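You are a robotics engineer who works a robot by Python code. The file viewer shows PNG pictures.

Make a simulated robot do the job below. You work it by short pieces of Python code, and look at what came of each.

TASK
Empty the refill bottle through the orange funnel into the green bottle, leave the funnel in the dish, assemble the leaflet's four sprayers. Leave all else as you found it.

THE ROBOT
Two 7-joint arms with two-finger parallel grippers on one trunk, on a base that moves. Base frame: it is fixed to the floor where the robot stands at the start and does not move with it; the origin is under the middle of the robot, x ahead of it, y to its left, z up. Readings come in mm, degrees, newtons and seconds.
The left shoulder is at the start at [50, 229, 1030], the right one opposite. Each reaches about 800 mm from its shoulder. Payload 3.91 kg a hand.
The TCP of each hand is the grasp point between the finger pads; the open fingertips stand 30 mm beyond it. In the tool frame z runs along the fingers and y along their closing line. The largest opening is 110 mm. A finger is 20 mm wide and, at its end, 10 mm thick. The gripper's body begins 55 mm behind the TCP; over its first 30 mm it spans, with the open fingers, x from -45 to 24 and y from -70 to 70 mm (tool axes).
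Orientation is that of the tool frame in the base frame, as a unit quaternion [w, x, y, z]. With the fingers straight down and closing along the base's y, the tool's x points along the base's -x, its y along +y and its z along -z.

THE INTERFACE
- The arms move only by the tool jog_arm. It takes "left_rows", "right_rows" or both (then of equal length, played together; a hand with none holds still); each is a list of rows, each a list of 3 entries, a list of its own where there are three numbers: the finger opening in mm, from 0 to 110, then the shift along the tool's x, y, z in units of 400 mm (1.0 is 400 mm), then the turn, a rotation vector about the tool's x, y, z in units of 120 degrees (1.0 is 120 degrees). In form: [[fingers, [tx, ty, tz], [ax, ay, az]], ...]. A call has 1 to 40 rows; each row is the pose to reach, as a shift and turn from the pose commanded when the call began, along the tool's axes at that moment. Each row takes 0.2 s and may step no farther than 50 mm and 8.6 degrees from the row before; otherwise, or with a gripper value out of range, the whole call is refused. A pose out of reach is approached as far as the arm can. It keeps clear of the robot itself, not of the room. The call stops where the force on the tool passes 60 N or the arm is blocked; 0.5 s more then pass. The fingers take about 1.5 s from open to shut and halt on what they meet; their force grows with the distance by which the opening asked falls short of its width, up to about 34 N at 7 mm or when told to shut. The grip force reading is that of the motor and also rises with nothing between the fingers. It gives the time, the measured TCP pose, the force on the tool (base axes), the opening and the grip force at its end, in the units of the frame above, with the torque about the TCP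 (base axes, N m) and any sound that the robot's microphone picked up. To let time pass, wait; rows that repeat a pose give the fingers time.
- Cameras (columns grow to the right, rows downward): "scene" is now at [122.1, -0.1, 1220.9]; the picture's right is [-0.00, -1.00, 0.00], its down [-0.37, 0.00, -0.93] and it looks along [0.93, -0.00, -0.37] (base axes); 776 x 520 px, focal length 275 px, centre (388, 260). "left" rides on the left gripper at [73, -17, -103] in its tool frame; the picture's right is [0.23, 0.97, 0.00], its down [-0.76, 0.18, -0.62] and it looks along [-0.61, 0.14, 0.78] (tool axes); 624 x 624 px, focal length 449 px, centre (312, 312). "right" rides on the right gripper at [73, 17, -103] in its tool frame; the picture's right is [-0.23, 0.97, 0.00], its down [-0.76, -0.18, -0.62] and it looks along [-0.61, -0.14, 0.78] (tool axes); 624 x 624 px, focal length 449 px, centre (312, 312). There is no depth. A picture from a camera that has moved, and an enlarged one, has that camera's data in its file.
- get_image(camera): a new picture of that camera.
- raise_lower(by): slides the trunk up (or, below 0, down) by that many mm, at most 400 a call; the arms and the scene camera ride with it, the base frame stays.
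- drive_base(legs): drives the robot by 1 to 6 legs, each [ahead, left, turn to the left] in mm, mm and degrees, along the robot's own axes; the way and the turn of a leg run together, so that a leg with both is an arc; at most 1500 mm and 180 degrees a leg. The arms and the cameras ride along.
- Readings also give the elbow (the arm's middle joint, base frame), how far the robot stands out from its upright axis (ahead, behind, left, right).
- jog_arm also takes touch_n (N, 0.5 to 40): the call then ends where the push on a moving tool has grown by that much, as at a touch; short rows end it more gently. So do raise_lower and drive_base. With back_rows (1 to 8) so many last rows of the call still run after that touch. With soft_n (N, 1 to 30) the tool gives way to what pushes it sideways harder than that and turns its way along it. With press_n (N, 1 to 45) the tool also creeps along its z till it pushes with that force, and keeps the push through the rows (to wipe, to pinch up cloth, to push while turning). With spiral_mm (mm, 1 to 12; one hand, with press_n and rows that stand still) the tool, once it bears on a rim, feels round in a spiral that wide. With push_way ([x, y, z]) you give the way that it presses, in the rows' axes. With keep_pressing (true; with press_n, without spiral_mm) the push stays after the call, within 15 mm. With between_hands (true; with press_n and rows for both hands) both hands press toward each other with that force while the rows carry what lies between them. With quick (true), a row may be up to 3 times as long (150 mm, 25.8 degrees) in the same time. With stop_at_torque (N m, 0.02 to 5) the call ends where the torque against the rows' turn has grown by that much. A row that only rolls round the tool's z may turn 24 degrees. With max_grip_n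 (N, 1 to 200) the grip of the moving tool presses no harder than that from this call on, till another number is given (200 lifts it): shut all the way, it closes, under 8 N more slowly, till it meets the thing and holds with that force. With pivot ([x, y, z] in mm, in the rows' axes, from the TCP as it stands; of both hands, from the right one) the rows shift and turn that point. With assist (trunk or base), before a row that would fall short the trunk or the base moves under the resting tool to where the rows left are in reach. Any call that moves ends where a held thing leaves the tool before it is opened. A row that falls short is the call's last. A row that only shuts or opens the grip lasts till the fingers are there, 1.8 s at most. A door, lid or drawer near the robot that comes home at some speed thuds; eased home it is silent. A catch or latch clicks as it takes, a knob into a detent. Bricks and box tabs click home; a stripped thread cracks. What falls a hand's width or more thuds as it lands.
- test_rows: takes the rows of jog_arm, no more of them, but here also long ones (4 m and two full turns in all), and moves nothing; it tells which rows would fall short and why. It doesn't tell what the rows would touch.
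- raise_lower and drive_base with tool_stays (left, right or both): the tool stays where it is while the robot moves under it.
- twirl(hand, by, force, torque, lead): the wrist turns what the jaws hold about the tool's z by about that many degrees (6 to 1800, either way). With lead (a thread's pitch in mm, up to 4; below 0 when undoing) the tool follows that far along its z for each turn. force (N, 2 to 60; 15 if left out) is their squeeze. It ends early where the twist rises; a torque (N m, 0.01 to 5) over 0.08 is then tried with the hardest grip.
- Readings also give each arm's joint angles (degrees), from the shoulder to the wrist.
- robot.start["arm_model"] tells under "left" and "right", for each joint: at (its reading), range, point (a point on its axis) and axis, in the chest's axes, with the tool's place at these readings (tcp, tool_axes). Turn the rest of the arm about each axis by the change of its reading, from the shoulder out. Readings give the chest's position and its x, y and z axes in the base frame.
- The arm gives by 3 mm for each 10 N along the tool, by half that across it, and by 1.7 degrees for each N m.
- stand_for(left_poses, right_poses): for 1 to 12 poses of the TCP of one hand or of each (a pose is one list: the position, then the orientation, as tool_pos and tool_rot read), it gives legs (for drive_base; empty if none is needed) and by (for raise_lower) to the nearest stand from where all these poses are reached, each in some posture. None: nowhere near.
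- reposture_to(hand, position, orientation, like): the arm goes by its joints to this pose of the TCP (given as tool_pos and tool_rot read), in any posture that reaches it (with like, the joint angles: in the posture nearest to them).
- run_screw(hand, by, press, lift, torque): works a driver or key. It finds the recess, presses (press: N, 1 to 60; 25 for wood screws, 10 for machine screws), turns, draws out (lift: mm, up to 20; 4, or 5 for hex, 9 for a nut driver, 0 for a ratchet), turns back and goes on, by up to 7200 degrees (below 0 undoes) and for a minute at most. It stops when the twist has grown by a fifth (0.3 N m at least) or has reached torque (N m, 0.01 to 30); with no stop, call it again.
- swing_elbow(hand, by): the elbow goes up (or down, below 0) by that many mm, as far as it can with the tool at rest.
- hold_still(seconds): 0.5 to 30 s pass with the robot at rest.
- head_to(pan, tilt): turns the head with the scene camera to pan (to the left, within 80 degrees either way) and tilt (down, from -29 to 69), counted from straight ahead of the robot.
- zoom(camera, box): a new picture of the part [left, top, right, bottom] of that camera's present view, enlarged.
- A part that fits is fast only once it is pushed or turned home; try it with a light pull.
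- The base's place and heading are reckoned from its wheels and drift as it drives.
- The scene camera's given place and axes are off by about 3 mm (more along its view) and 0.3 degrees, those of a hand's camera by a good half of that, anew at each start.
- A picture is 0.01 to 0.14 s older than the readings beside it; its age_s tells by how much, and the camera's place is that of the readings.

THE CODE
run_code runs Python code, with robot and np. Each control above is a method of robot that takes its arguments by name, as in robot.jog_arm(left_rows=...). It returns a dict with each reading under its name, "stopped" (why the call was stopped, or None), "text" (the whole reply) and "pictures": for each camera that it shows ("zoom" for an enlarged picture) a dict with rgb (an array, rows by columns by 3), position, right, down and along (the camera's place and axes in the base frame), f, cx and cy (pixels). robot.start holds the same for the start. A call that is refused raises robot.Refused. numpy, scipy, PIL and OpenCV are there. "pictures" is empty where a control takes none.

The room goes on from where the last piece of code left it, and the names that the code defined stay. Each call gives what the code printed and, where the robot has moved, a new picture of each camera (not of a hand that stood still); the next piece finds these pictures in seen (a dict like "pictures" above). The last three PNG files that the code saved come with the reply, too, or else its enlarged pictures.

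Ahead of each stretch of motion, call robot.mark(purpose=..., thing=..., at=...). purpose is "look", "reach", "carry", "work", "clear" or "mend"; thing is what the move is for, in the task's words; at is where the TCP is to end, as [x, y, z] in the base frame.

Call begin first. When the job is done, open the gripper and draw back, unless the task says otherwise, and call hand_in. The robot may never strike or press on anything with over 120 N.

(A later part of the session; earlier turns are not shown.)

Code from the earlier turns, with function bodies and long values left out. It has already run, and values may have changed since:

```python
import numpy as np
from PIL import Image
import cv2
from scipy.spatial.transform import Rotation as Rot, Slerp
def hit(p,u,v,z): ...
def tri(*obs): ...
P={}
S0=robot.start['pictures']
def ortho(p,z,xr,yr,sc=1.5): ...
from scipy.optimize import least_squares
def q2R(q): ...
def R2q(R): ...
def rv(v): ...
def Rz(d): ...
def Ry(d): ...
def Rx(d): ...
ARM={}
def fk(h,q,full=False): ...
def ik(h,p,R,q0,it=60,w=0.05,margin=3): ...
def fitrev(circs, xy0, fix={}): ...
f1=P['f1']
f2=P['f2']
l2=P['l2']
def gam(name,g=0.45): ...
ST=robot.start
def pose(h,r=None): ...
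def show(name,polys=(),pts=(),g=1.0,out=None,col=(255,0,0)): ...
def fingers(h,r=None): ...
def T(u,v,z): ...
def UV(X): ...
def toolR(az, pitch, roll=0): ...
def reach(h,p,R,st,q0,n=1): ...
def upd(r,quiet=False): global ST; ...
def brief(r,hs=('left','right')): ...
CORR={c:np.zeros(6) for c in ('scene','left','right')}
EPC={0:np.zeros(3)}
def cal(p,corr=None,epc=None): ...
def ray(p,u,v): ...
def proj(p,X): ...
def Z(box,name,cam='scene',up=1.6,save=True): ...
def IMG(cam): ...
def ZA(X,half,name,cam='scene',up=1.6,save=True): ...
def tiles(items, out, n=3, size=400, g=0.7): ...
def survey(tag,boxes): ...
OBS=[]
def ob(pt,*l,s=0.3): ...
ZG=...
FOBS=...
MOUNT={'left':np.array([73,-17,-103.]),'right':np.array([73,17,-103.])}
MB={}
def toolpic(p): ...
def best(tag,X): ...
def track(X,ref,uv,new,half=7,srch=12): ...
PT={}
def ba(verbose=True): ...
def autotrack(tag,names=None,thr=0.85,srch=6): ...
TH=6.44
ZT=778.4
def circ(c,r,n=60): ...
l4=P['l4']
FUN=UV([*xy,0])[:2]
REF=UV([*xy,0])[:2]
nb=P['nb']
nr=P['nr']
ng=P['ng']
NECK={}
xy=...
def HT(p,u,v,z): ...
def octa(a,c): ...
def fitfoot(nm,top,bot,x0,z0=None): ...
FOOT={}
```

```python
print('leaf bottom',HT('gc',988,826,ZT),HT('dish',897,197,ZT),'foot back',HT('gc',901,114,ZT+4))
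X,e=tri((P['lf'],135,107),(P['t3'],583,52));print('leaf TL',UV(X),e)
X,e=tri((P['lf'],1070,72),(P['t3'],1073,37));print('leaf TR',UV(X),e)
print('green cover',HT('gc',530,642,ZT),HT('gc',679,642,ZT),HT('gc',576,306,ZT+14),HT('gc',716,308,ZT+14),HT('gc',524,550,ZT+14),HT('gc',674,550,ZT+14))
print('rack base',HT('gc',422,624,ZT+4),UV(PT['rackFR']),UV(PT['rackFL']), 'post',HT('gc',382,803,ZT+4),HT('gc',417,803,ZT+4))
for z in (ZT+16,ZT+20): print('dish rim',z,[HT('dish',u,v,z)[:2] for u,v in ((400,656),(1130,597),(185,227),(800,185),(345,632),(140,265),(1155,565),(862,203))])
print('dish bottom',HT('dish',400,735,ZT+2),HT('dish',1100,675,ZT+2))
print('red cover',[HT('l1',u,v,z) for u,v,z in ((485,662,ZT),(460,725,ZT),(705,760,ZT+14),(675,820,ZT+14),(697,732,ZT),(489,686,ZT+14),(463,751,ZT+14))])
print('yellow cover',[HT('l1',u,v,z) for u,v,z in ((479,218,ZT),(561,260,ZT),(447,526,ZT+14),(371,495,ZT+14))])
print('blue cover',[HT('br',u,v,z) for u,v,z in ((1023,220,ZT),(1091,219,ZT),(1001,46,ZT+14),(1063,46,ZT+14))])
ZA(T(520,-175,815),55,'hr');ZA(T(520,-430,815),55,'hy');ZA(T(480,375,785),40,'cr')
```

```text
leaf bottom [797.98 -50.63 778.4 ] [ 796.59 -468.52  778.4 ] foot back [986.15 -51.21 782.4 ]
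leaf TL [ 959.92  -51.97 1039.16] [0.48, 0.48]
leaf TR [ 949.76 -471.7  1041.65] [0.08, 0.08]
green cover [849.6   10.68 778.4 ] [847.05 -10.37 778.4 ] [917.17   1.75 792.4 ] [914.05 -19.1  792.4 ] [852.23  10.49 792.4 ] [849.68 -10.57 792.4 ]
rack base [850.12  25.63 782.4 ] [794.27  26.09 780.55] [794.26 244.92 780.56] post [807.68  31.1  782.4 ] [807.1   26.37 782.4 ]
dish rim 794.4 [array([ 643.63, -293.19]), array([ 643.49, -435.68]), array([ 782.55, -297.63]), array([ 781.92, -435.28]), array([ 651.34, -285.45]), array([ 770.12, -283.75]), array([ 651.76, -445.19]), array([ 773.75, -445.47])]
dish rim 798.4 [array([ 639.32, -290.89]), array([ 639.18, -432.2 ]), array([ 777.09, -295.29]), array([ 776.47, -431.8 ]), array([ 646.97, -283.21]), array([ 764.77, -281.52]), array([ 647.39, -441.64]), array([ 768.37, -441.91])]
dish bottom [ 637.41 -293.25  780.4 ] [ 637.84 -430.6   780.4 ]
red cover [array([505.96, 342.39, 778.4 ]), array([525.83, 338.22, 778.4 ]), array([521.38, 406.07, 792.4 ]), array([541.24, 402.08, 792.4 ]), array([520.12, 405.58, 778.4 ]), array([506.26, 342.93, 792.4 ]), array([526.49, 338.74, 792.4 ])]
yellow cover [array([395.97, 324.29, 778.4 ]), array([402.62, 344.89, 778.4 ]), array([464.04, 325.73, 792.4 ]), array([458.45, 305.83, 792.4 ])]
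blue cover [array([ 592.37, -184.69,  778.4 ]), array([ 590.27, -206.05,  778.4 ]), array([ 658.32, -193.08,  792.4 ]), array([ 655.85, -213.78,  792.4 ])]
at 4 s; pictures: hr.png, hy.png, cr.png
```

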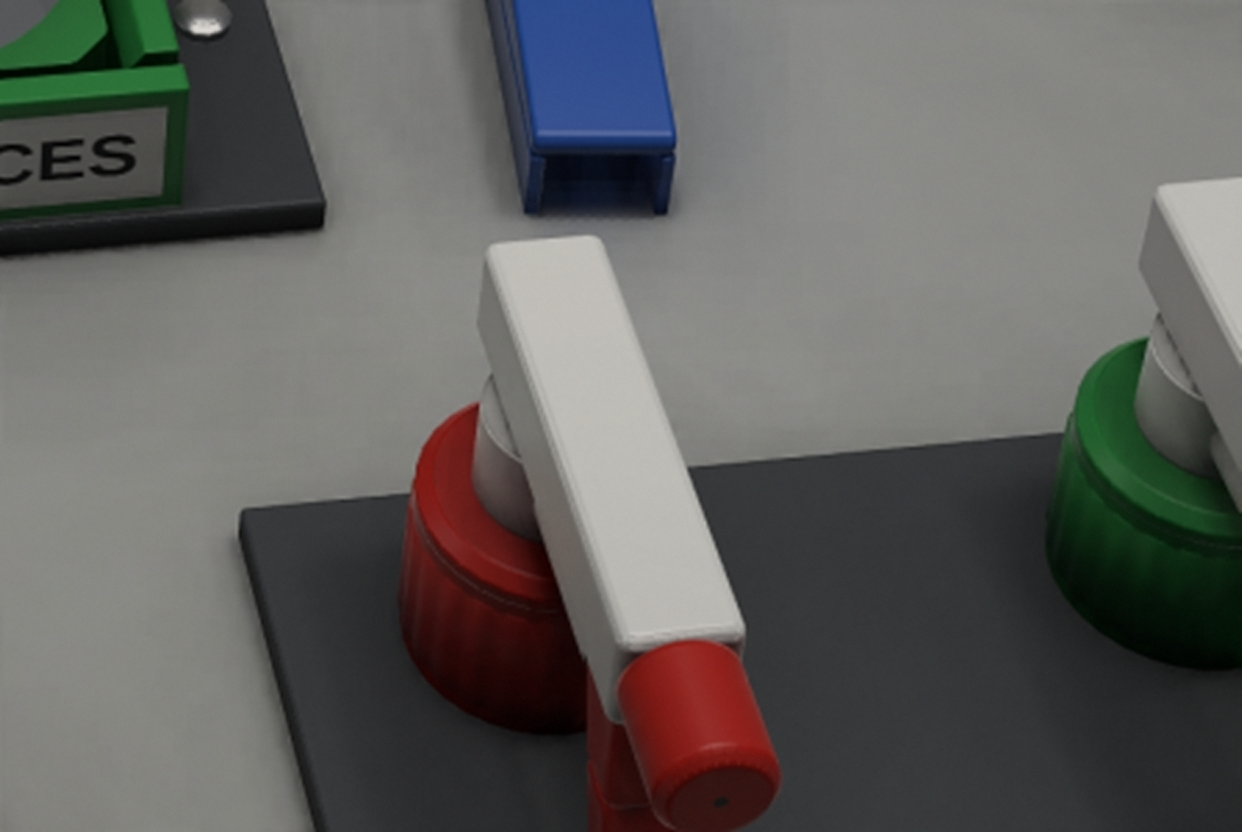

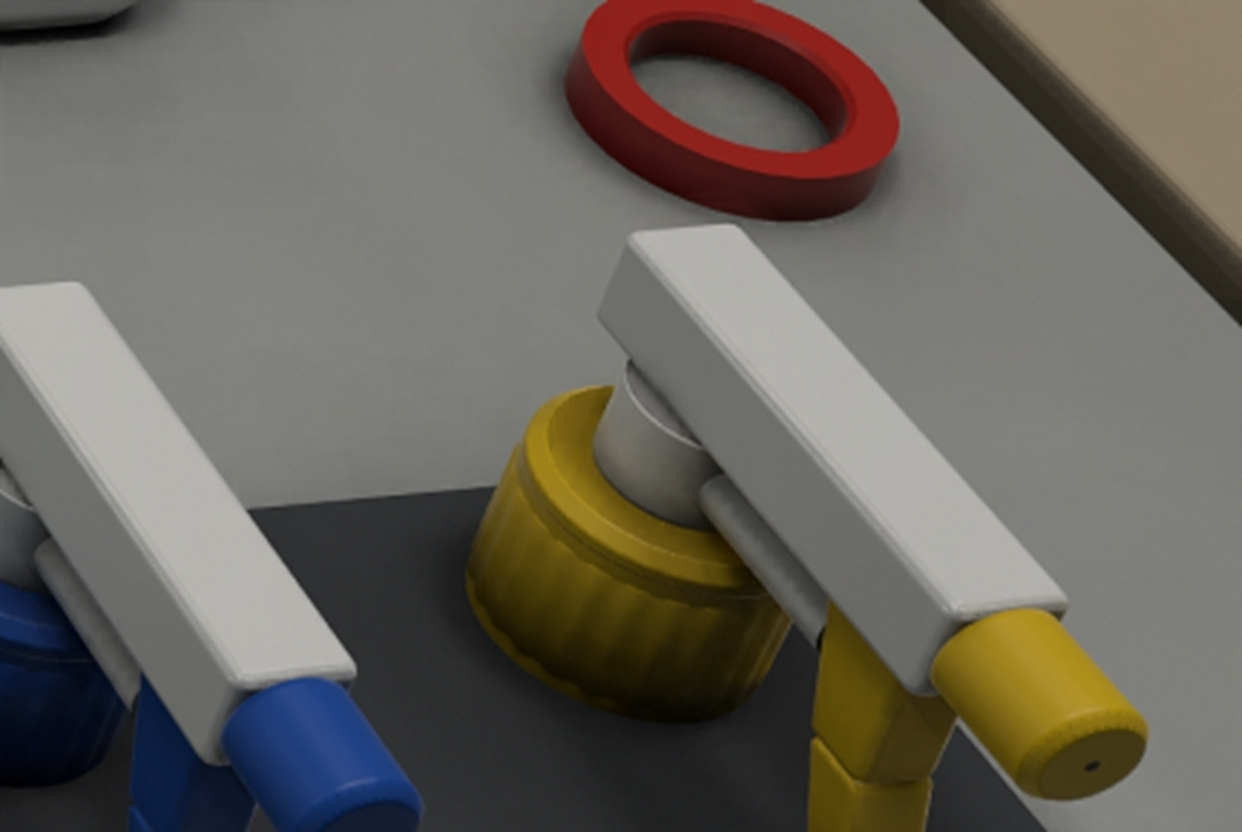

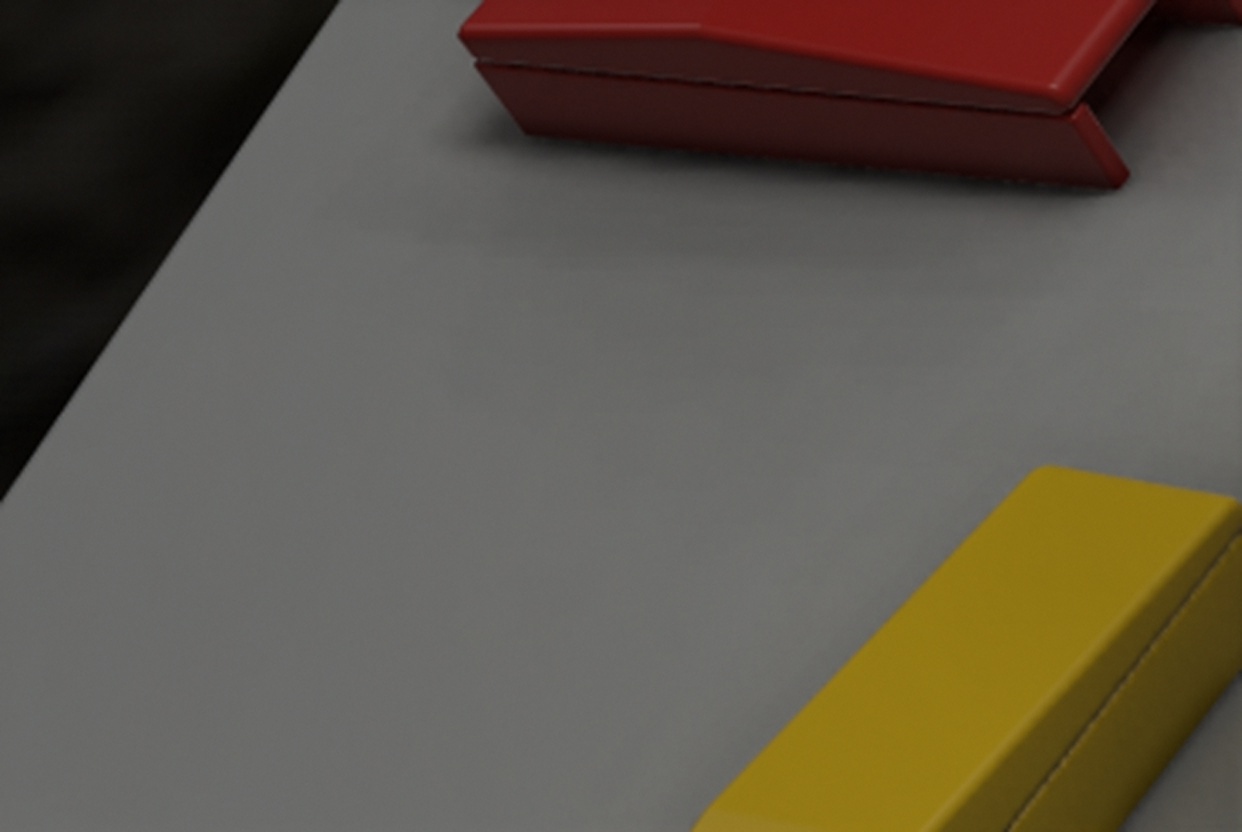

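```python
robot.mark(purpose='reach',thing='orange funnel',at=list(T(480,345,1167)))
upd(robot.drive_base(legs=[[130,7,6.4]]))
print(ST['robot x, y, heading'],ST['chest axes'])
EP=1;EPC[1]=np.zeros(3)
boxes=[[x,y,x+150,y+100] for y in (215,290,365,420) for x in (70,190,310,430,550)]
survey('C',boxes)
autotrack('C',srch=14);print();ba()
```

```text
t 5.8 stopped None [] chest [128.0, 12.2, 1109.3]
  left uvz [ 482.   345.9 1166.9] F [-0.3  0.2  0.2] M [ 0.01 -0.    0.  ] gap 109.7 grip 0.0 q [-6, 126, 30, 104, 130, -99, 29] elb [ 217.  472. 1296.]
  right uvz [ 416.6 -346.9 1085.3] F [ 0.1 -0.6 -0.6] M [-0.01 -0.03  0.  ] gap 110.0 grip 0.0 q [13, 112, 12, 126, -58, 96, -142] elb [ 173. -515. 1233.]
[127.9, 12.1, 6.7] [[0.9936, 0.1125, -0.0003], [-0.1125, 0.9936, -0.0001], [0.0003, 0.0001, 1.0]]
matBL C13 [231.5 236.5] 0.97 [-2.  0.] | matFL C18 [323.5 200.5] 0.95 [-1. -7.] | matFR C14 [1072.5  650.5] 0.95 [-3. -7.] | nozB C14 [572.5 561.5] 0.53 [-2. -1.] | nozY C14 [1072.5  556.5] 0.49 [-5. -6.] | plBR C8 [218.5 387.5] 0.99 [-1.  1.] | plFL C6 [335.5 645.5] 0.88 [-1.  0.] | plFR C8 [281.5 632.5] 0.97 [-1. -4.] | rackFL C1 [880.5 716.5] 0.97 [-3.  0.] | rackFR C2 [568.5 712.5] 0.96 [-3. -1.] | rc1 C10 [1059.5  397.5] 0.98 [-6.  6.] | rc2 C11 [118.5 319.5] 0.91 [-22.  16.] | sbBL C6 [513.5 339.5] 0.99 [-6.  4.] | sbBR C6 [800.5 337.5] 0.99 [-2.  3.] | srBL C7 [410.5 364.5] 0.8 [-4. 30.] | srBR C7 [696.5 332.5] 0.99 [-2.  0.] | syBL C6 [959.5 337.5] 0.99 [-4.  2.] | syBR C7 [250.5 335.5] 0.99 [-3.  2.] | tBL C1 [538.5 385.5] 0.99 [-5.  1.] | tFL C15 [ 71.5 747.5] 0.98 [-7. 13.] | yc1 C15 [803.5 585.5] 0.94 [-9. 14.] | yc2 C10 [997.5 579.5] 0.99 [-4.  9.] | 
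scene [-0.87 -0.01  3.38 -0.13 -0.22  0.25] +- [1.05 0.9  0.69 0.1  0.07 0.05]
left [ 0.79  1.49  2.03 -0.12 -0.02 -0.02] +- [0.41 0.41 0.49 0.12 0.12 0.09]
right [-0.67  0.78  0.66 -0.13  0.01  0.1 ] +- [0.51 0.49 0.63 0.15 0.15 0.12]
{'tbl': (778.8, 1.2), 'sock': (808.3, 1.3), 'plate': (783.0, 1.3), 'mat': (783.3, 1.3), 'rack': (780.5, 1.6), 'noz': (834.1, 1.0)} {0: array([0., 0., 0.]), 1: array([ 0.42,  1.36, -0.17])}
rms 0.78 [('f2', 'plFL', array([2.1, 2.5])), ('C11', 'rc2', array([ 7.3, -3.9]))]
fingers [ 0.2 -0.4  0.2  0.9  0.2 -0.8 -0.3  0.6  0.1 -0.5 -0.4 -0.1  0.1  0.5]
at 6 s; pictures: scene, right, left, 163_zoom.png, 164_zoom.png, 165_zoom.png
```

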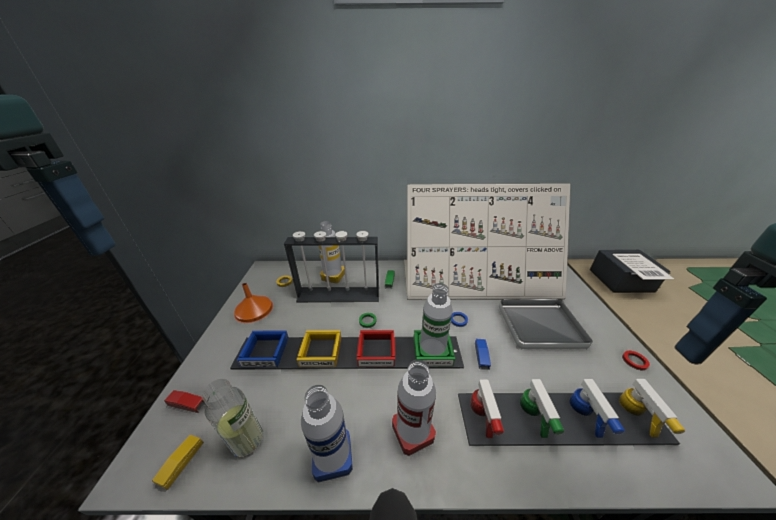

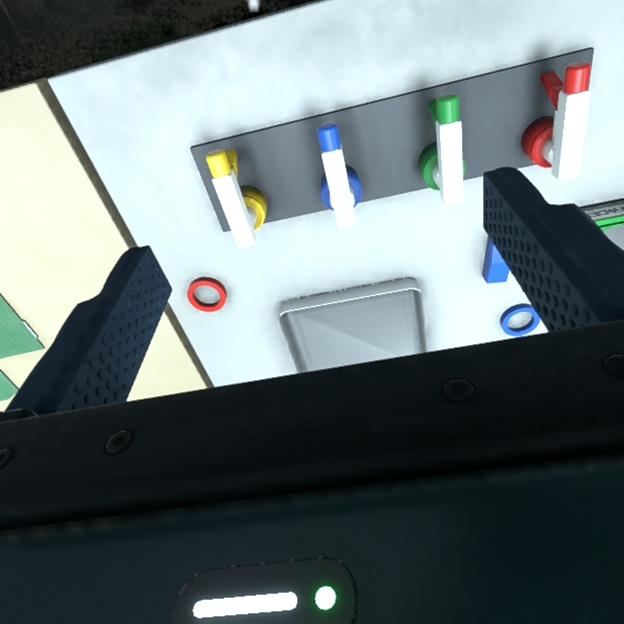

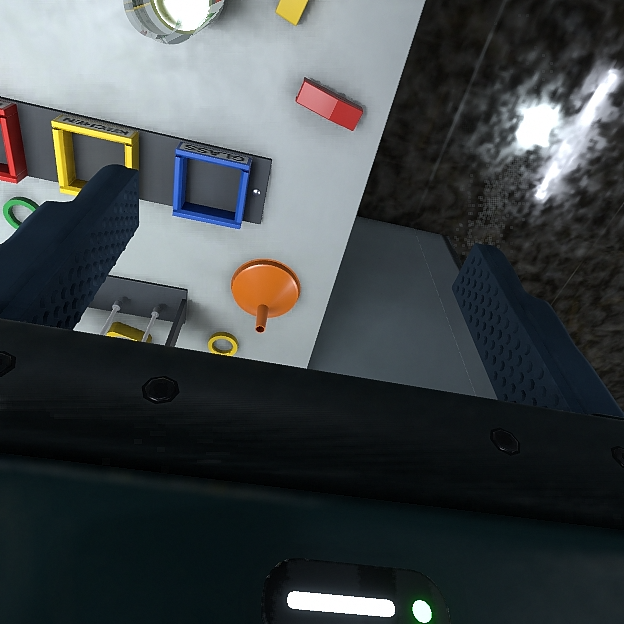

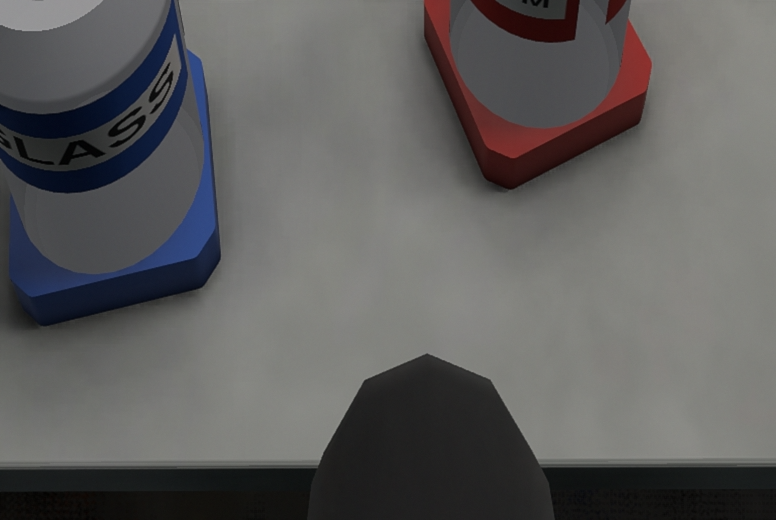

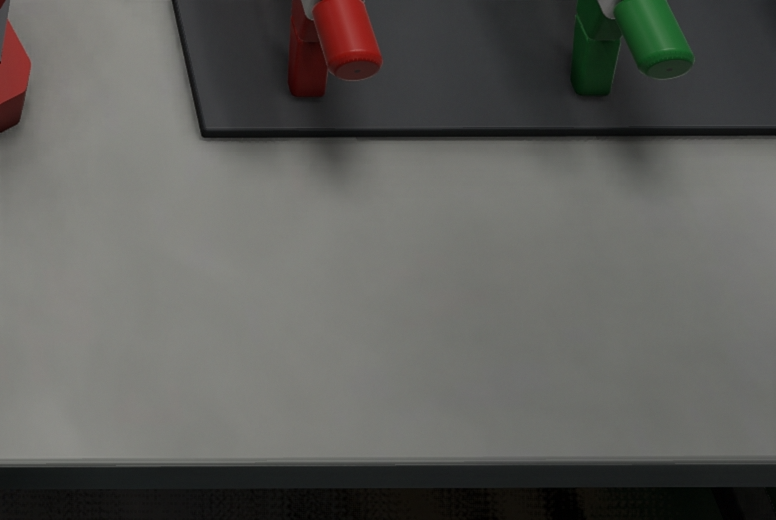

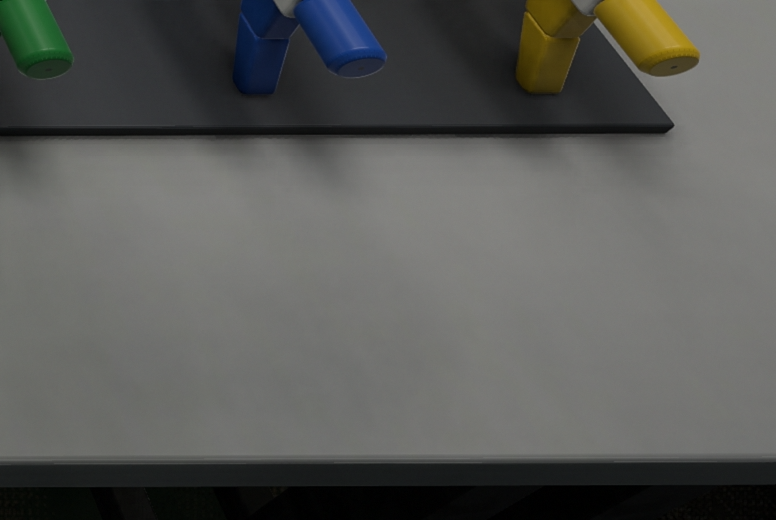

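```python
OBS[:]=[o for o in OBS if not (o[0]=='C11' and o[1]=='rc2')]
ZT=778.7
def toW(p,R):
    e=EPC[EP];Re=Rz(e[2]);return Re@p+[e[0],e[1],0],Re@R
def toB(p,R):
    e=EPC[EP];Re=Rz(e[2]);return Re.T@(np.asarray(p,float)-[e[0],e[1],0]),Re.T@R
def meas(h):
    p,R=pose(h);c=robot.get_image(camera=h)['pictures'][h]
    pc=c['position']-R@MOUNT[h]
    return toW((p+pc)/2,R)
CMD={};GAP={'left':110.,'right':110.}
def sync(hs=('left','right')):
    for h in hs: CMD[h]=meas(h)
sync()
def chest():
    return toW(np.array(ST['chest position'],float),np.array(ST['chest axes'],float).T)
def ang(Ra,Rb): return np.degrees(np.linalg.norm(Rot.from_matrix(Ra.T@Rb).as_rotvec()))
def W(p=None,R=None,g=None,v=40,w=7.5,n=0): return dict(p=p,R=R,g=g,v=v,w=w,n=n)
def path(h,wps,sm=2.0,start=None):
    p,R=start or CMD[h];g=GAP[h];ts=[0];ps=[p];Rs=[R];gs=[g]
    for w in wps:
        p2=p if w['p'] is None else np.asarray(w['p'],float);R2=R if w['R'] is None else w['R'];g2=g if w['g'] is None else w['g']
        n=max(np.linalg.norm(p2-p)/w['v'],ang(R,R2)/w['w'],w['n'],1e-3)
        ts.append(ts[-1]+n);ps.append(p2);Rs.append(R2);gs.append(g2);p,R,g=p2,R2,g2
    ts=np.array(ts);N=int(np.ceil(ts[-1]+sm-1e-6));ts=ts*(N-sm)/ts[-1]
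    sl=Slerp(ts,Rot.from_matrix(np.array(Rs)));ps=np.array(ps);out=[]
    for k in range(1,N+1):
        tt=np.clip(k-np.linspace(0,sm,21),0,ts[-1])
        pk=np.array([np.interp(tt,ts,ps[:,i]).mean() for i in range(3)])
        out.append((pk,sl(tt).mean().as_matrix(),float(np.interp(min(k,ts[-1]),ts,gs))))
    return out
def rows(h,poses):
    p0,R0=CMD[h]
    return [[float(np.clip(g,0,110)),[float(x) for x in R0.T@(p-p0)/400],[float(x) for x in np.degrees(Rot.from_matrix(R0.T@R).as_rotvec())/120]] for p,R,g in poses]
def run(d,quiet=False,**kw):
    # d: {hand: poses}
    N=max(len(v) for v in d.values());d={h:v+[v[-1]]*(N-len(v)) for h,v in d.items()}
    nch=int(np.ceil(N/40));step=int(np.ceil(N/nch))
    for i in range(0,N,step):
        r=robot.jog_arm(**{h+'_rows':rows(h,v[i:i+step]) for h,v in d.items()},**kw);upd(r,True)
        for h,v in d.items():
            p,R,g=v[min(i+step,N)-1];GAP[h]=g;pm,Rm=meas(h);err=np.linalg.norm(pm-p)
            if r['stopped'] or 'press_n' in kw or 'soft_n' in kw or err>3: CMD[h]=(pm,Rm)
            else: CMD[h]=(p+0.3*(pm-p),R@rv(0.3*Rot.from_matrix(R.T@Rm).as_rotvec()))
            if not quiet and (i+step>=N or r['stopped']): print(h,'world',UV(pm).round(1),'err',UV(pm-p).round(1),'ang %.1f'%ang(R,Rm))
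        if r['stopped']: break
    if not quiet: brief(r,list(d))
    return r
def test(h,poses):
    k=max(1,int(np.ceil(len(poses)/40)));pp=poses[::-1][::k][::-1]
    t=robot.test_rows(**{h+'_rows':rows(h,pp)})['text'];print('test:',t);return t
def mark(purpose,thing,at): robot.mark(purpose=purpose,thing=thing,at=[float(x) for x in at])
def ikW(h,p,R,q0,**k):
    c,Rc=chest();return ik(h,Rc.T@(p-c),Rc.T@R,q0,**k)
def fkW(h,q):
    c,Rc=chest();p,R,pts,_=fk(h,q,True);return Rc@p+c,Rc@R,pts@Rc.T+c
def swivel(h,p,R,q0,ez):
    # posture with the elbow near height ez
    a=ARM[h]
    def res(q):
        pp,RR,pts=fkW(h,q);return np.r_[pp-p,300*Rot.from_matrix(R.T@RR).as_rotvec(),0.05*(pts[3][2]-ez),1e-3*(q-q0)]
    s=least_squares(res,np.clip(q0,a['rng'][:,0]+3.1,a['rng'][:,1]-3.1),bounds=(a['rng'][:,0]+3,a['rng'][:,1]-3));pts=fkW(h,s.x)[2]
    print('q',s.x.round(0),'err %.1f'%np.linalg.norm(s.fun[:6]),'elbow',UV(pts[3]).round(0),'wrist',UV(pts[5]).round(0));return s.x
def Q(h): return np.array(ST[h+'_joint angles'],float)
def jpath(h,q1,q0=None,n=8):
    q0=Q(h) if q0 is None else q0
    for t in np.linspace(0,1,n+1):
        p,R,pts=fkW(h,q0+(q1-q0)*t);print('  tcp',UV(p).round(0),'z',UV(R[:,2]).round(2),'cam',UV(p+R@MOUNT[h]).round(0),'elb',UV(pts[3]).round(0))
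Rf=toolR(-30,10,180);Gf=T(*FUN,836.5);pf=Gf-14*Rf[:,2]
pre=pf-85*Rf[:,2]+[0,0,45]
qp=swivel('left',pre,Rf,np.array([45,62,-67,79,25,12,-134.]),1040)
swivel('left',pf,Rf,qp,1010)
jpath('left',qp)
poses=path('left',[W(T(560,400,1060),toolR(-20,55,85),60),W(pre,Rf,50)]);print(len(poses));test('left',poses)
```

```text
q [  35.   76.  -56.   89.   15.   21. -122.] err 0.0 elbow [ 242.  524. 1040.] wrist [520. 489. 932.]
q [  55.   59.  -82.   69.   31.   24. -137.] err 0.0 elbow [ 328.  482. 1010.] wrist [593. 447. 872.]
  tcp [ 482.  344. 1166.] z [ 0.  0. -1.] cam [ 409.  327. 1269.] elb [ 218.  473. 1295.]
  tcp [ 538.  413. 1144.] z [ 0.28  0.03 -0.96] cam [ 437.  406. 1221.] elb [ 202.  494. 1267.]
  tcp [ 581.  485. 1121.] z [ 0.51  0.11 -0.85] cam [ 465.  488. 1173.] elb [ 191.  511. 1235.]
  tcp [ 613.  544. 1096.] z [ 0.67  0.2  -0.71] cam [ 492.  562. 1131.] elb [ 186.  524. 1201.]
  tcp [ 638.  579. 1066.] z [ 0.8   0.24 -0.55] cam [ 521.  615. 1099.] elb [ 186.  533. 1166.]
  tcp [ 662.  581. 1031.] z [ 0.89  0.2  -0.41] cam [ 554.  634. 1074.] elb [ 192.  537. 1131.]
  tcp [682. 549. 991.] z [ 0.96  0.05 -0.28] cam [ 589.  611. 1052.] elb [ 204.  537. 1097.]
  tcp [692. 483. 947.] z [ 0.96 -0.19 -0.2 ] cam [ 614.  546. 1025.] elb [ 221.  533. 1067.]
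  tcp [682. 396. 899.] z [ 0.85 -0.49 -0.17] cam [614. 455. 988.] elb [ 242.  524. 1040.]
31
test: every row is in reach
at 6 s; pictures: scene
```

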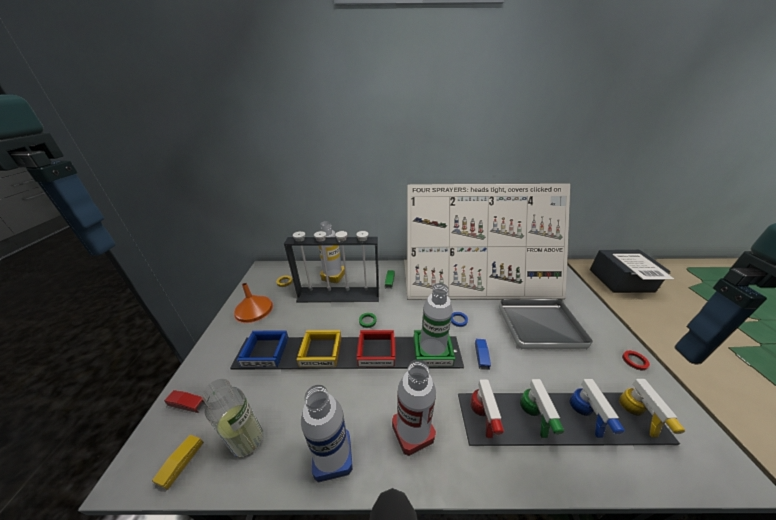

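```python
mark('reach','orange funnel',pre)
run({'left':poses})
ZA(T(*FUN,835),70,'a','left');ZA(CMD['left'][0]-100*Rf[:,2],140,'hand1');gam('hand1',0.55)
```

```text
left world [681.7 395.5 898.3] err [-0.7 -0.2 -0.4] ang 0.2
t 14.3 stopped None ["left joints allow a turn about the tool's z of: [110.0, -320.0]"] chest [128.6, 13.3, 1108.6]
  left uvz [681.1 396.5 899. ] F [-1.  -0.2  0.4] M [-0.03 -0.01 -0.01] gap 49.4 grip 0.1 q [65, 78, -93, 89, 38, 24, -139] elb [ 256.  527. 1074.]
at 14 s; pictures: scene, left, a.png, hand1.png
```

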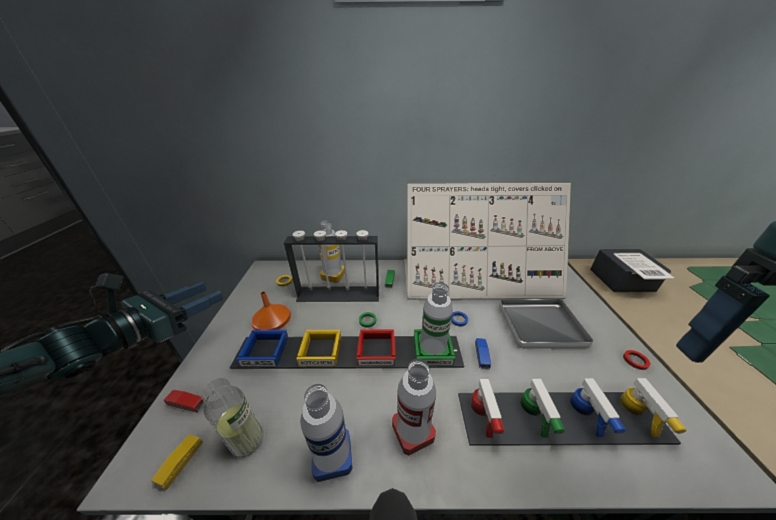

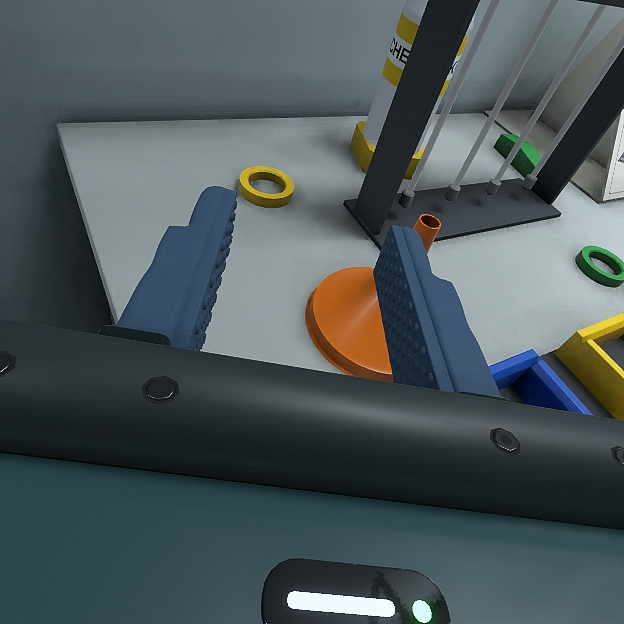

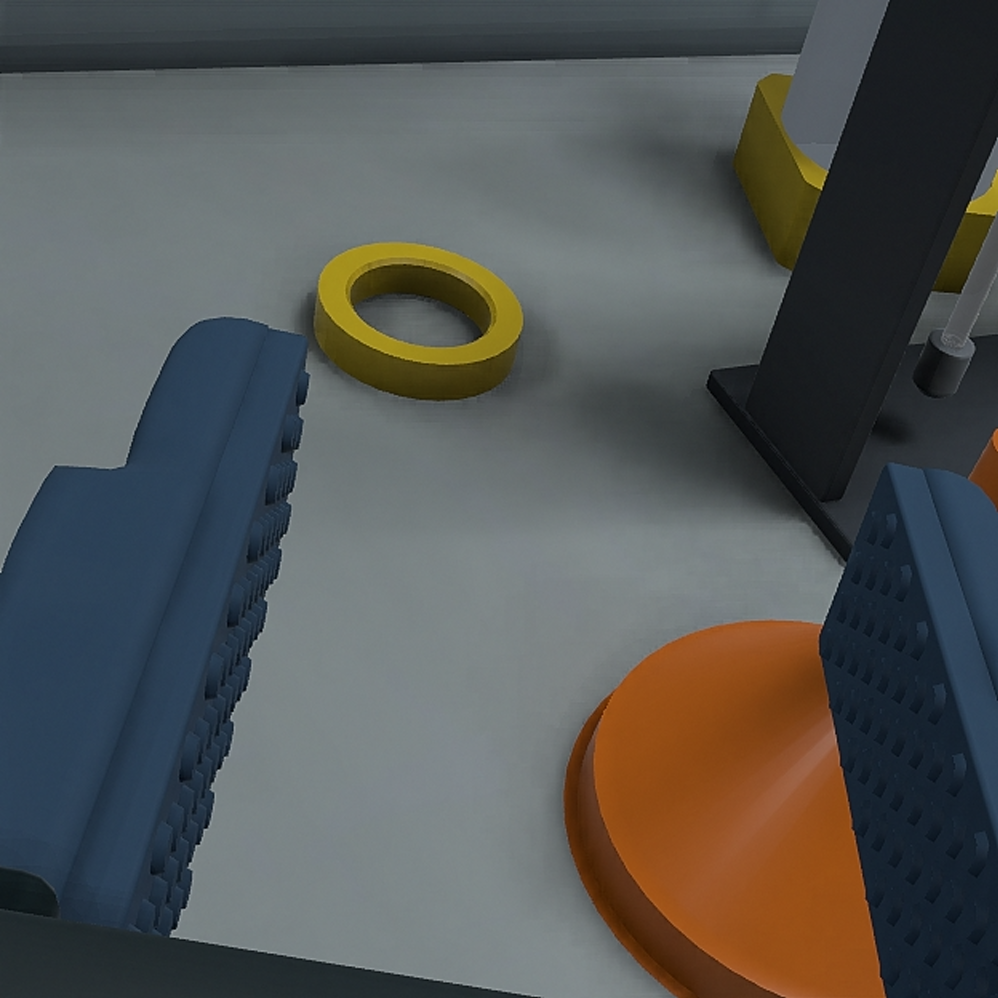

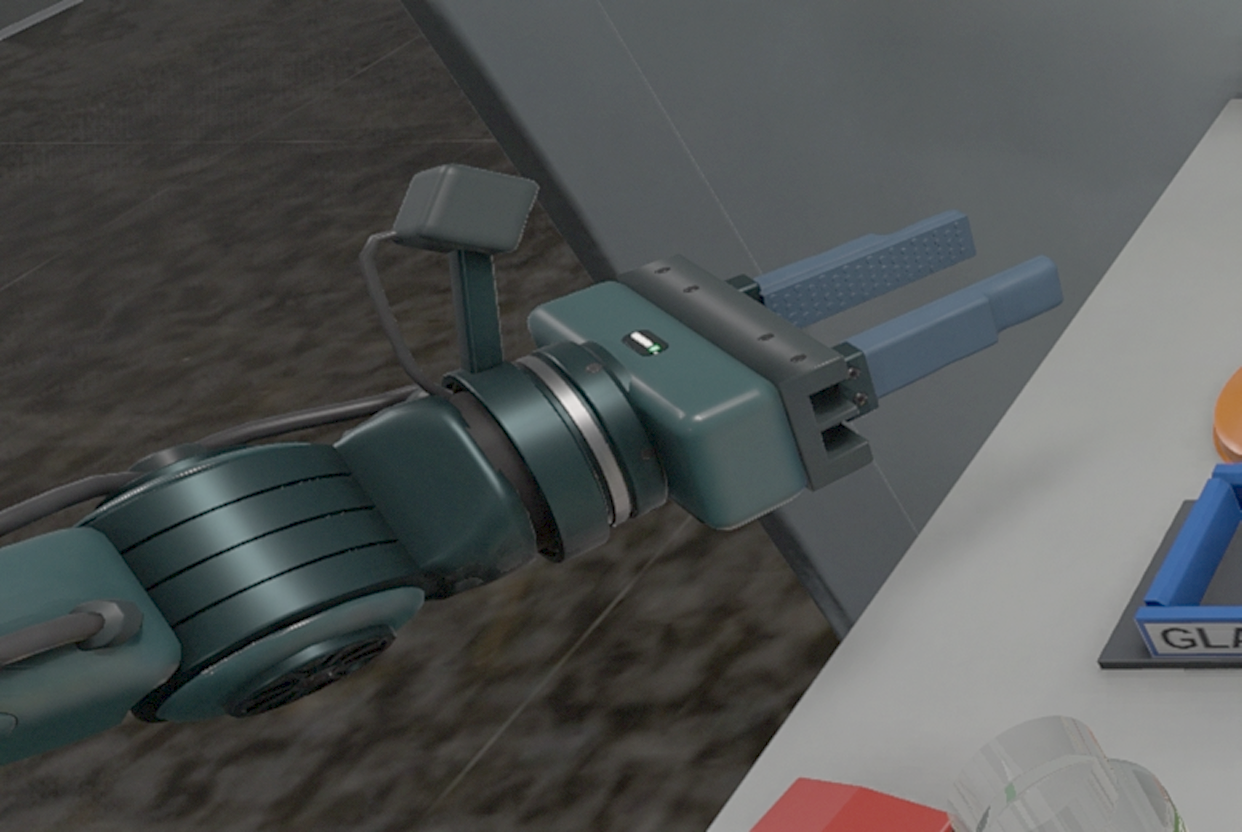

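```python
print(ST['text'])
old={n:P[n] for n in P if n.startswith('C') and n[1:].isdigit()}
survey('D',boxes)
a=Z([240,280,330,340],'f4');b=Z([280,190,480,390],'f5','left')
im=np.zeros((4*260,5*388),np.uint8)
for i in range(20):
    A=cv2.cvtColor(P[f'C{i}']['rgb'],cv2.COLOR_RGB2GRAY).astype(float);B=cv2.cvtColor(P[f'D{i}']['rgb'],cv2.COLOR_RGB2GRAY).astype(float)
    im[(i//5)*260:(i//5+1)*260,(i%5)*388:(i%5+1)*388]=cv2.resize(np.clip(128+2*(B-A*np.median(B)/np.median(A)),0,255).astype(np.uint8),(388,260),interpolation=cv2.INTER_AREA)
Image.fromarray(im).save('diff.png')
```

```text
time_s: 14.3
left_tool_pos: [632.3, 470.4, 899.0]
left_tool_rot: [0.13, 0.749, -0.155, 0.631]
left_contact_force: [-1.0, -0.3, 0.4]
left_torque: [-0.03, -0.01, -0.01]
left_finger_gap: 49.4
left_grip_force: 0.1
left_joint angles: [65.2, 78.0, -93.3, 88.9, 38.5, 24.3, -139.4]
left_elbow: [195.6, 552.6, 1074.3]
right_tool_pos: [453.4, -298.0, 1085.6]
right_tool_rot: [0.0, -0.057, 0.998, 0.0]
right_contact_force: [0.3, -0.3, -0.2]
right_torque: [-0.01, -0.01, 0.01]
right_finger_gap: 110.0
right_grip_force: 0.1
right_joint angles: [13.1, 112.4, 11.8, 126.0, -57.2, 96.3, -142.4]
right_elbow: [227.8, -491.3, 1232.5]
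left joints allow a turn about the tool's z of: [110.0, -320.0]
trunk travel left (down, up): [-330.0, 173.0]
robot x, y, heading: [128.4, 12.2, 6.7]
stands out: [596.0, 295.0, 581.0, 587.0]
chest position: [128.6, 13.3, 1108.6]
chest axes: [[0.9936, 0.1127, 0.0], [-0.1127, 0.9936, 0.0], [0.0, 0.0, 1.0]]
head pan, tilt: [0.0, 33.9]
at 14 s; pictures: f4.png, f5.png, diff.png
```

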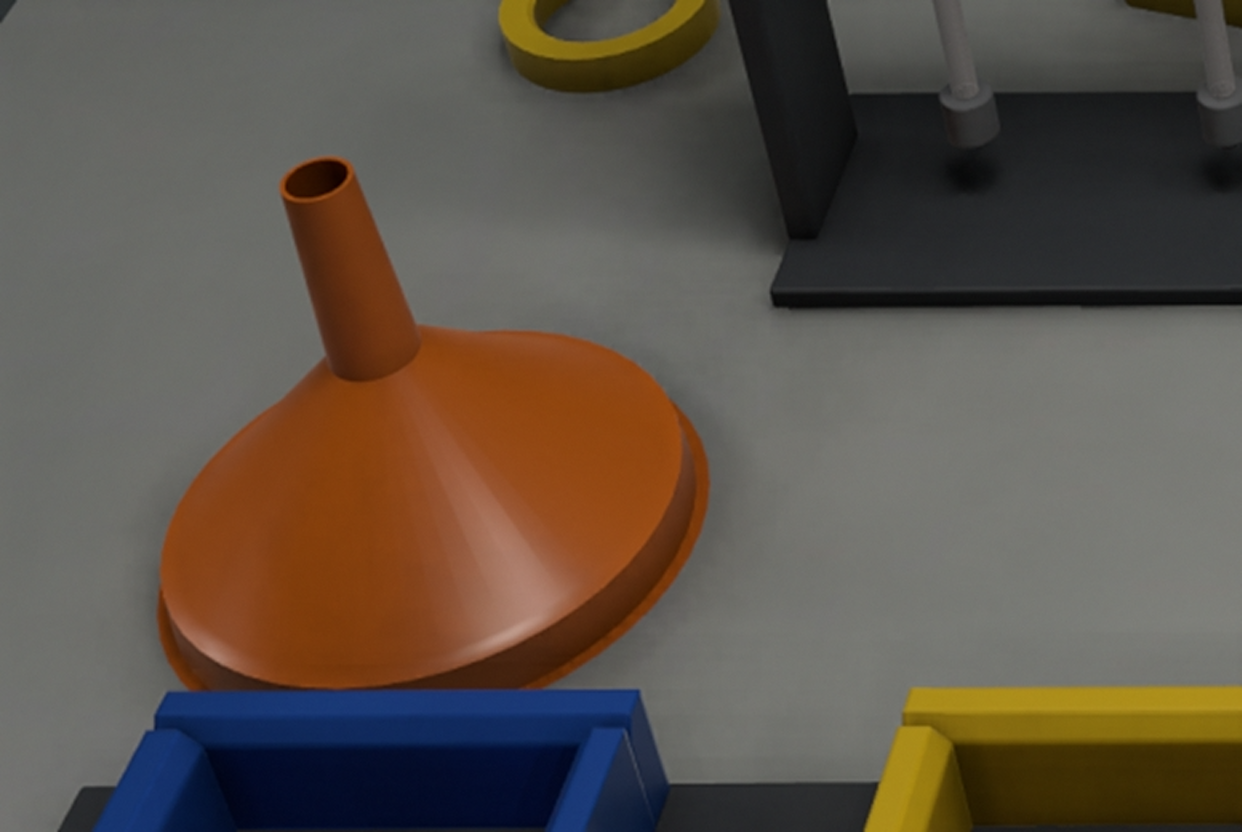

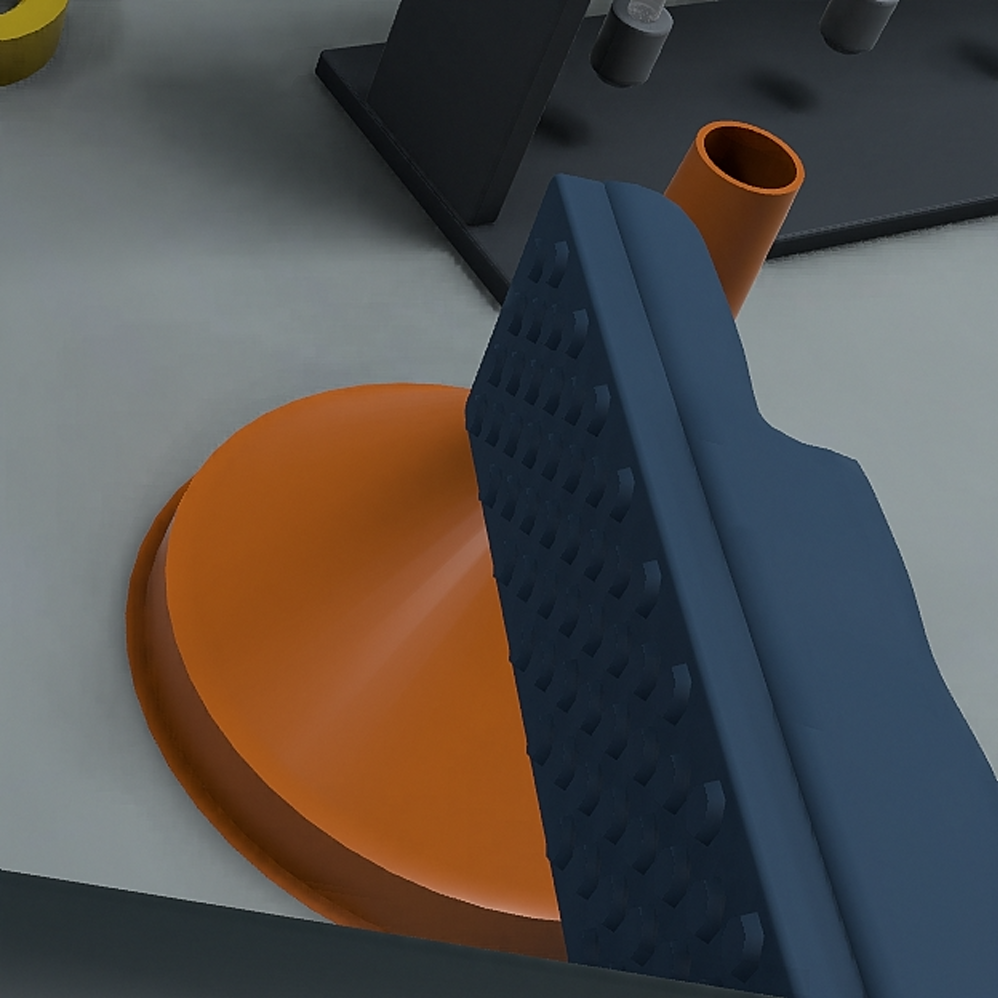

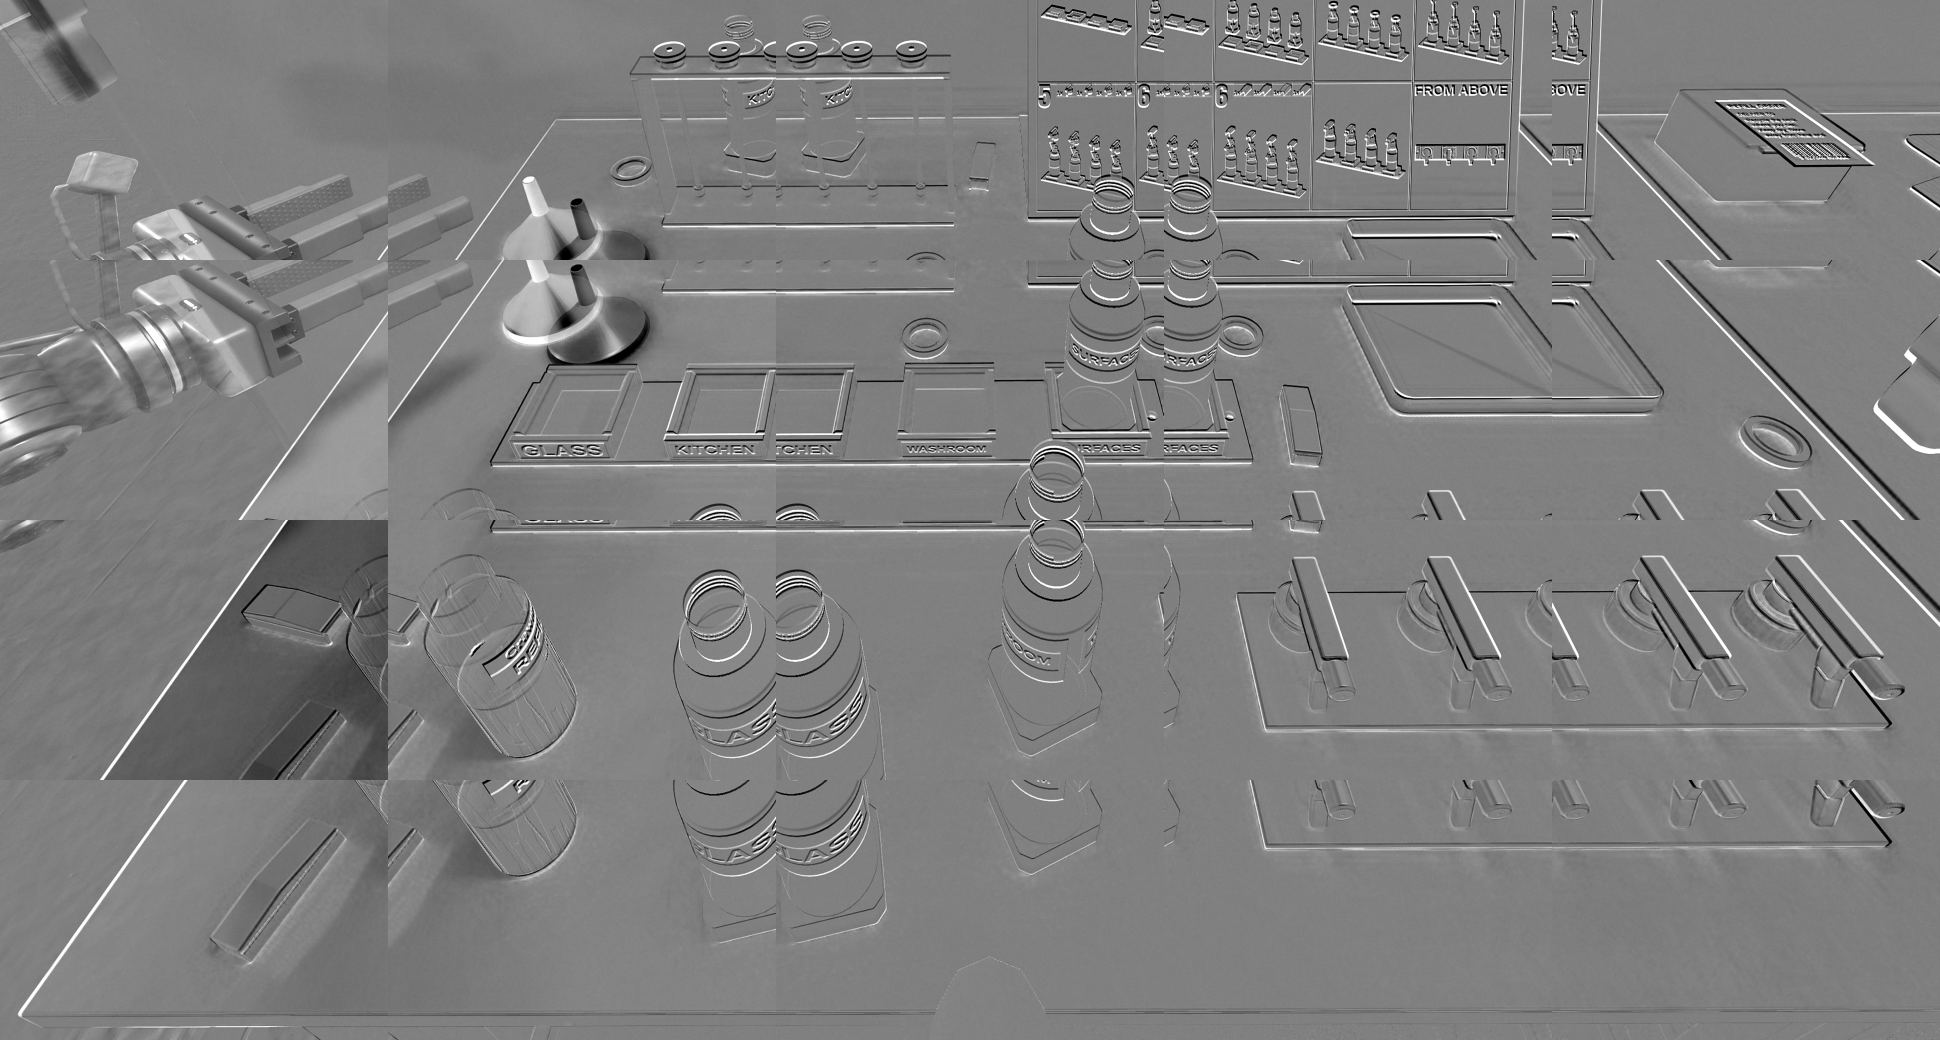

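```python
X,e=tri((P['f4'],317,180),(P['f5'],750,158));print('tip',UV(X),e)
f4=P['f4'];f5=P['f5']
xy,d=fitrev([('flange',783,48,[(f4,[(158,615),(175,675),(600,650),(680,560),(710,480)]),(f5,[(126,620),(160,745),(240,850),(330,918)])]),
 ('band',793,45,[(f4,[(161,570),(210,660),(290,686),(450,668),(580,596),(660,505),(682,430),(630,355),(520,330)]),(f5,[(165,570),(210,705),(330,835),(450,898),(400,383),(290,402)])]),
 ('junc',835,8,[(f4,[(330,367),(360,381),(400,369),(419,342)])]),
 ('tip',875,6,[(f4,[(279,188),(305,204),(345,188),(354,171),(330,156)]),(f5,[(696,140),(730,121),(780,138),(804,175),(770,195),(720,176)])])],X[:2]);FUN=UV([*xy,0])[:2];print(FUN)
p0,R0=meas('left');h1=P['hand1']
def toolhit(pn,u,v,axis,val,pose_=None):
    pp,RR=pose_ or (p0,R0);o,d=ray(P[pn],u,v);o=RR.T@(o-pp);d=RR.T@d;return o+d*(val-o[axis])/d[axis]
print('cam in tool',R0.T@(h1['position']-p0))
for n,u,v in (('rail top front',848,360),('rail top back',778,384),('rail bot front',873,463),('rail bot back',813,492),('body top back',690,420),('body bot back',715,528)):
    print(n,toolhit('hand1',u,v,1,70),toolhit('hand1',u,v,1,65))
for n,u,v in (('far rail top front',682,253),('far rail top back',618,277),('far body top back',530,312)): print(n,toolhit('hand1',u,v,0,23))
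for n,u,v in (('cam a',538,187),('cam b',518,250),('cam c',450,166),('cam d',393,238),('cam e',420,250),('cable',362,255)): print(n,toolhit('hand1',u,v,1,-17),toolhit('hand1',u,v,1,0))
def axdist(pn,u,v):
    o,d=ray(P[pn],u,v);o=R0.T@(o-p0);d=R0.T@d;t=-(o[:2]@d[:2])/(d[:2]@d[:2]);X=o+t*d;return np.hypot(*X[:2]).round(1),X[2].round(1)
for u,v in ((570,343),(655,507),(450,375),(560,560),(420,393),(440,598),(280,443),(250,716),(330,685),(160,720)): print((u,v),axdist('hand1',u,v))
```

```text
tip [732.43 288.59 862.36] [0.62, 0.62]
axis [695.5  369.29] rms 0.56 {'flange': (np.float64(779.2), np.float64(46.29)), 'band': (np.float64(788.5), np.float64(43.28)), 'junc': (np.float64(824.1), np.float64(7.22)), 'tip': (np.float64(862.3), np.float64(5.88))}
[732.54 288.95]
cam in tool [ 345.85  560.29 -240.37]
rail top front [ 29.55  70.   -58.72] [ 26.32  65.   -56.88]
rail top back [ 32.06  70.   -78.71] [ 28.85  65.   -77.08]
rail bot front [-12.71  70.   -60.23] [-16.37  65.   -58.41]
rail bot back [-12.22  70.   -78.7 ] [-15.88  65.   -77.06]
body top back [  33.04   70.   -102.38] [  29.85   65.   -100.99]
body bot back [  -7.53   70.   -105.62] [ -11.14   65.   -104.26]
far rail top front [ 23.   -52.31 -54.18]
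far rail top back [ 23.   -51.71 -73.94]
far body top back [ 23.   -49.57 -99.76]
cam a [ 81.31 -17.   -94.22] [ 89.09   0.   -98.47]
cam b [  62.56  -17.   -104.29] [  70.91    0.   -108.24]
cam c [  96.54  -17.   -111.64] [ 103.87    0.   -115.37]
cam d [  79.43  -17.   -129.51] [  87.27    0.   -132.72]
cam e [  72.99  -17.   -125.14] [  81.02    0.   -128.48]
cable [  77.18  -17.   -137.05] [  85.09    0.   -140.04]
(570, 343) (np.float64(29.5), np.float64(-101.5))
(655, 507) (np.float64(31.8), np.float64(-104.4))
(450, 375) (np.float64(33.6), np.float64(-130.4))
(560, 560) (np.float64(34.1), np.float64(-131.1))
(420, 393) (np.float64(31.7), np.float64(-138.3))
(440, 598) (np.float64(28.7), np.float64(-158.3))
(280, 443) (np.float64(32.6), np.float64(-169.1))
(250, 716) (np.float64(36.0), np.float64(-202.4))
(330, 685) (np.float64(38.0), np.float64(-186.7))
(160, 720) (np.float64(26.3), np.float64(-216.0))
at 14 s; pictures: none, as the robot has not moved
```

```python
Rf=toolR(-50,10,180);Gf=T(*FUN,837.0);pf=Gf-14*Rf[:,2]
poses=path('left',[W(pf-55*Rf[:,2]+[0,0,4],Rf,46,v=25,w=6),W(pf,v=16)]);test('left',poses)
mark('reach','orange funnel',pf)
run({'left':poses})
ZA(Gf,45,'a','left');ZA(Gf,70,'b')
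show('a',[circ(T(*FUN,862.3),5.9),circ(T(*FUN,824),7.3)]+fingers('left'));show('b',[circ(T(*FUN,862.3),5.9),circ(T(*FUN,824),7.3)]+fingers('left'))
```

```text
test: every row is in reach
left world [722.9 299.  839.6] err [-0.7 -0.5  0.2] ang 0.1
t 16.4 stopped None ["left joints allow a turn about the tool's z of: [80.0, -310.0]"] chest [128.6, 13.3, 1108.6]
  left uvz [722.6 300.5 841.2] F [-0.8  0.3 -0.2] M [ 0.    0.02 -0.02] gap 46.4 grip 0.1 q [66, 57, -98, 68, 21, 41, -127] elb [ 345.  477. 1028.]
at 16 s; pictures: scene, left, a.png, b.png
```

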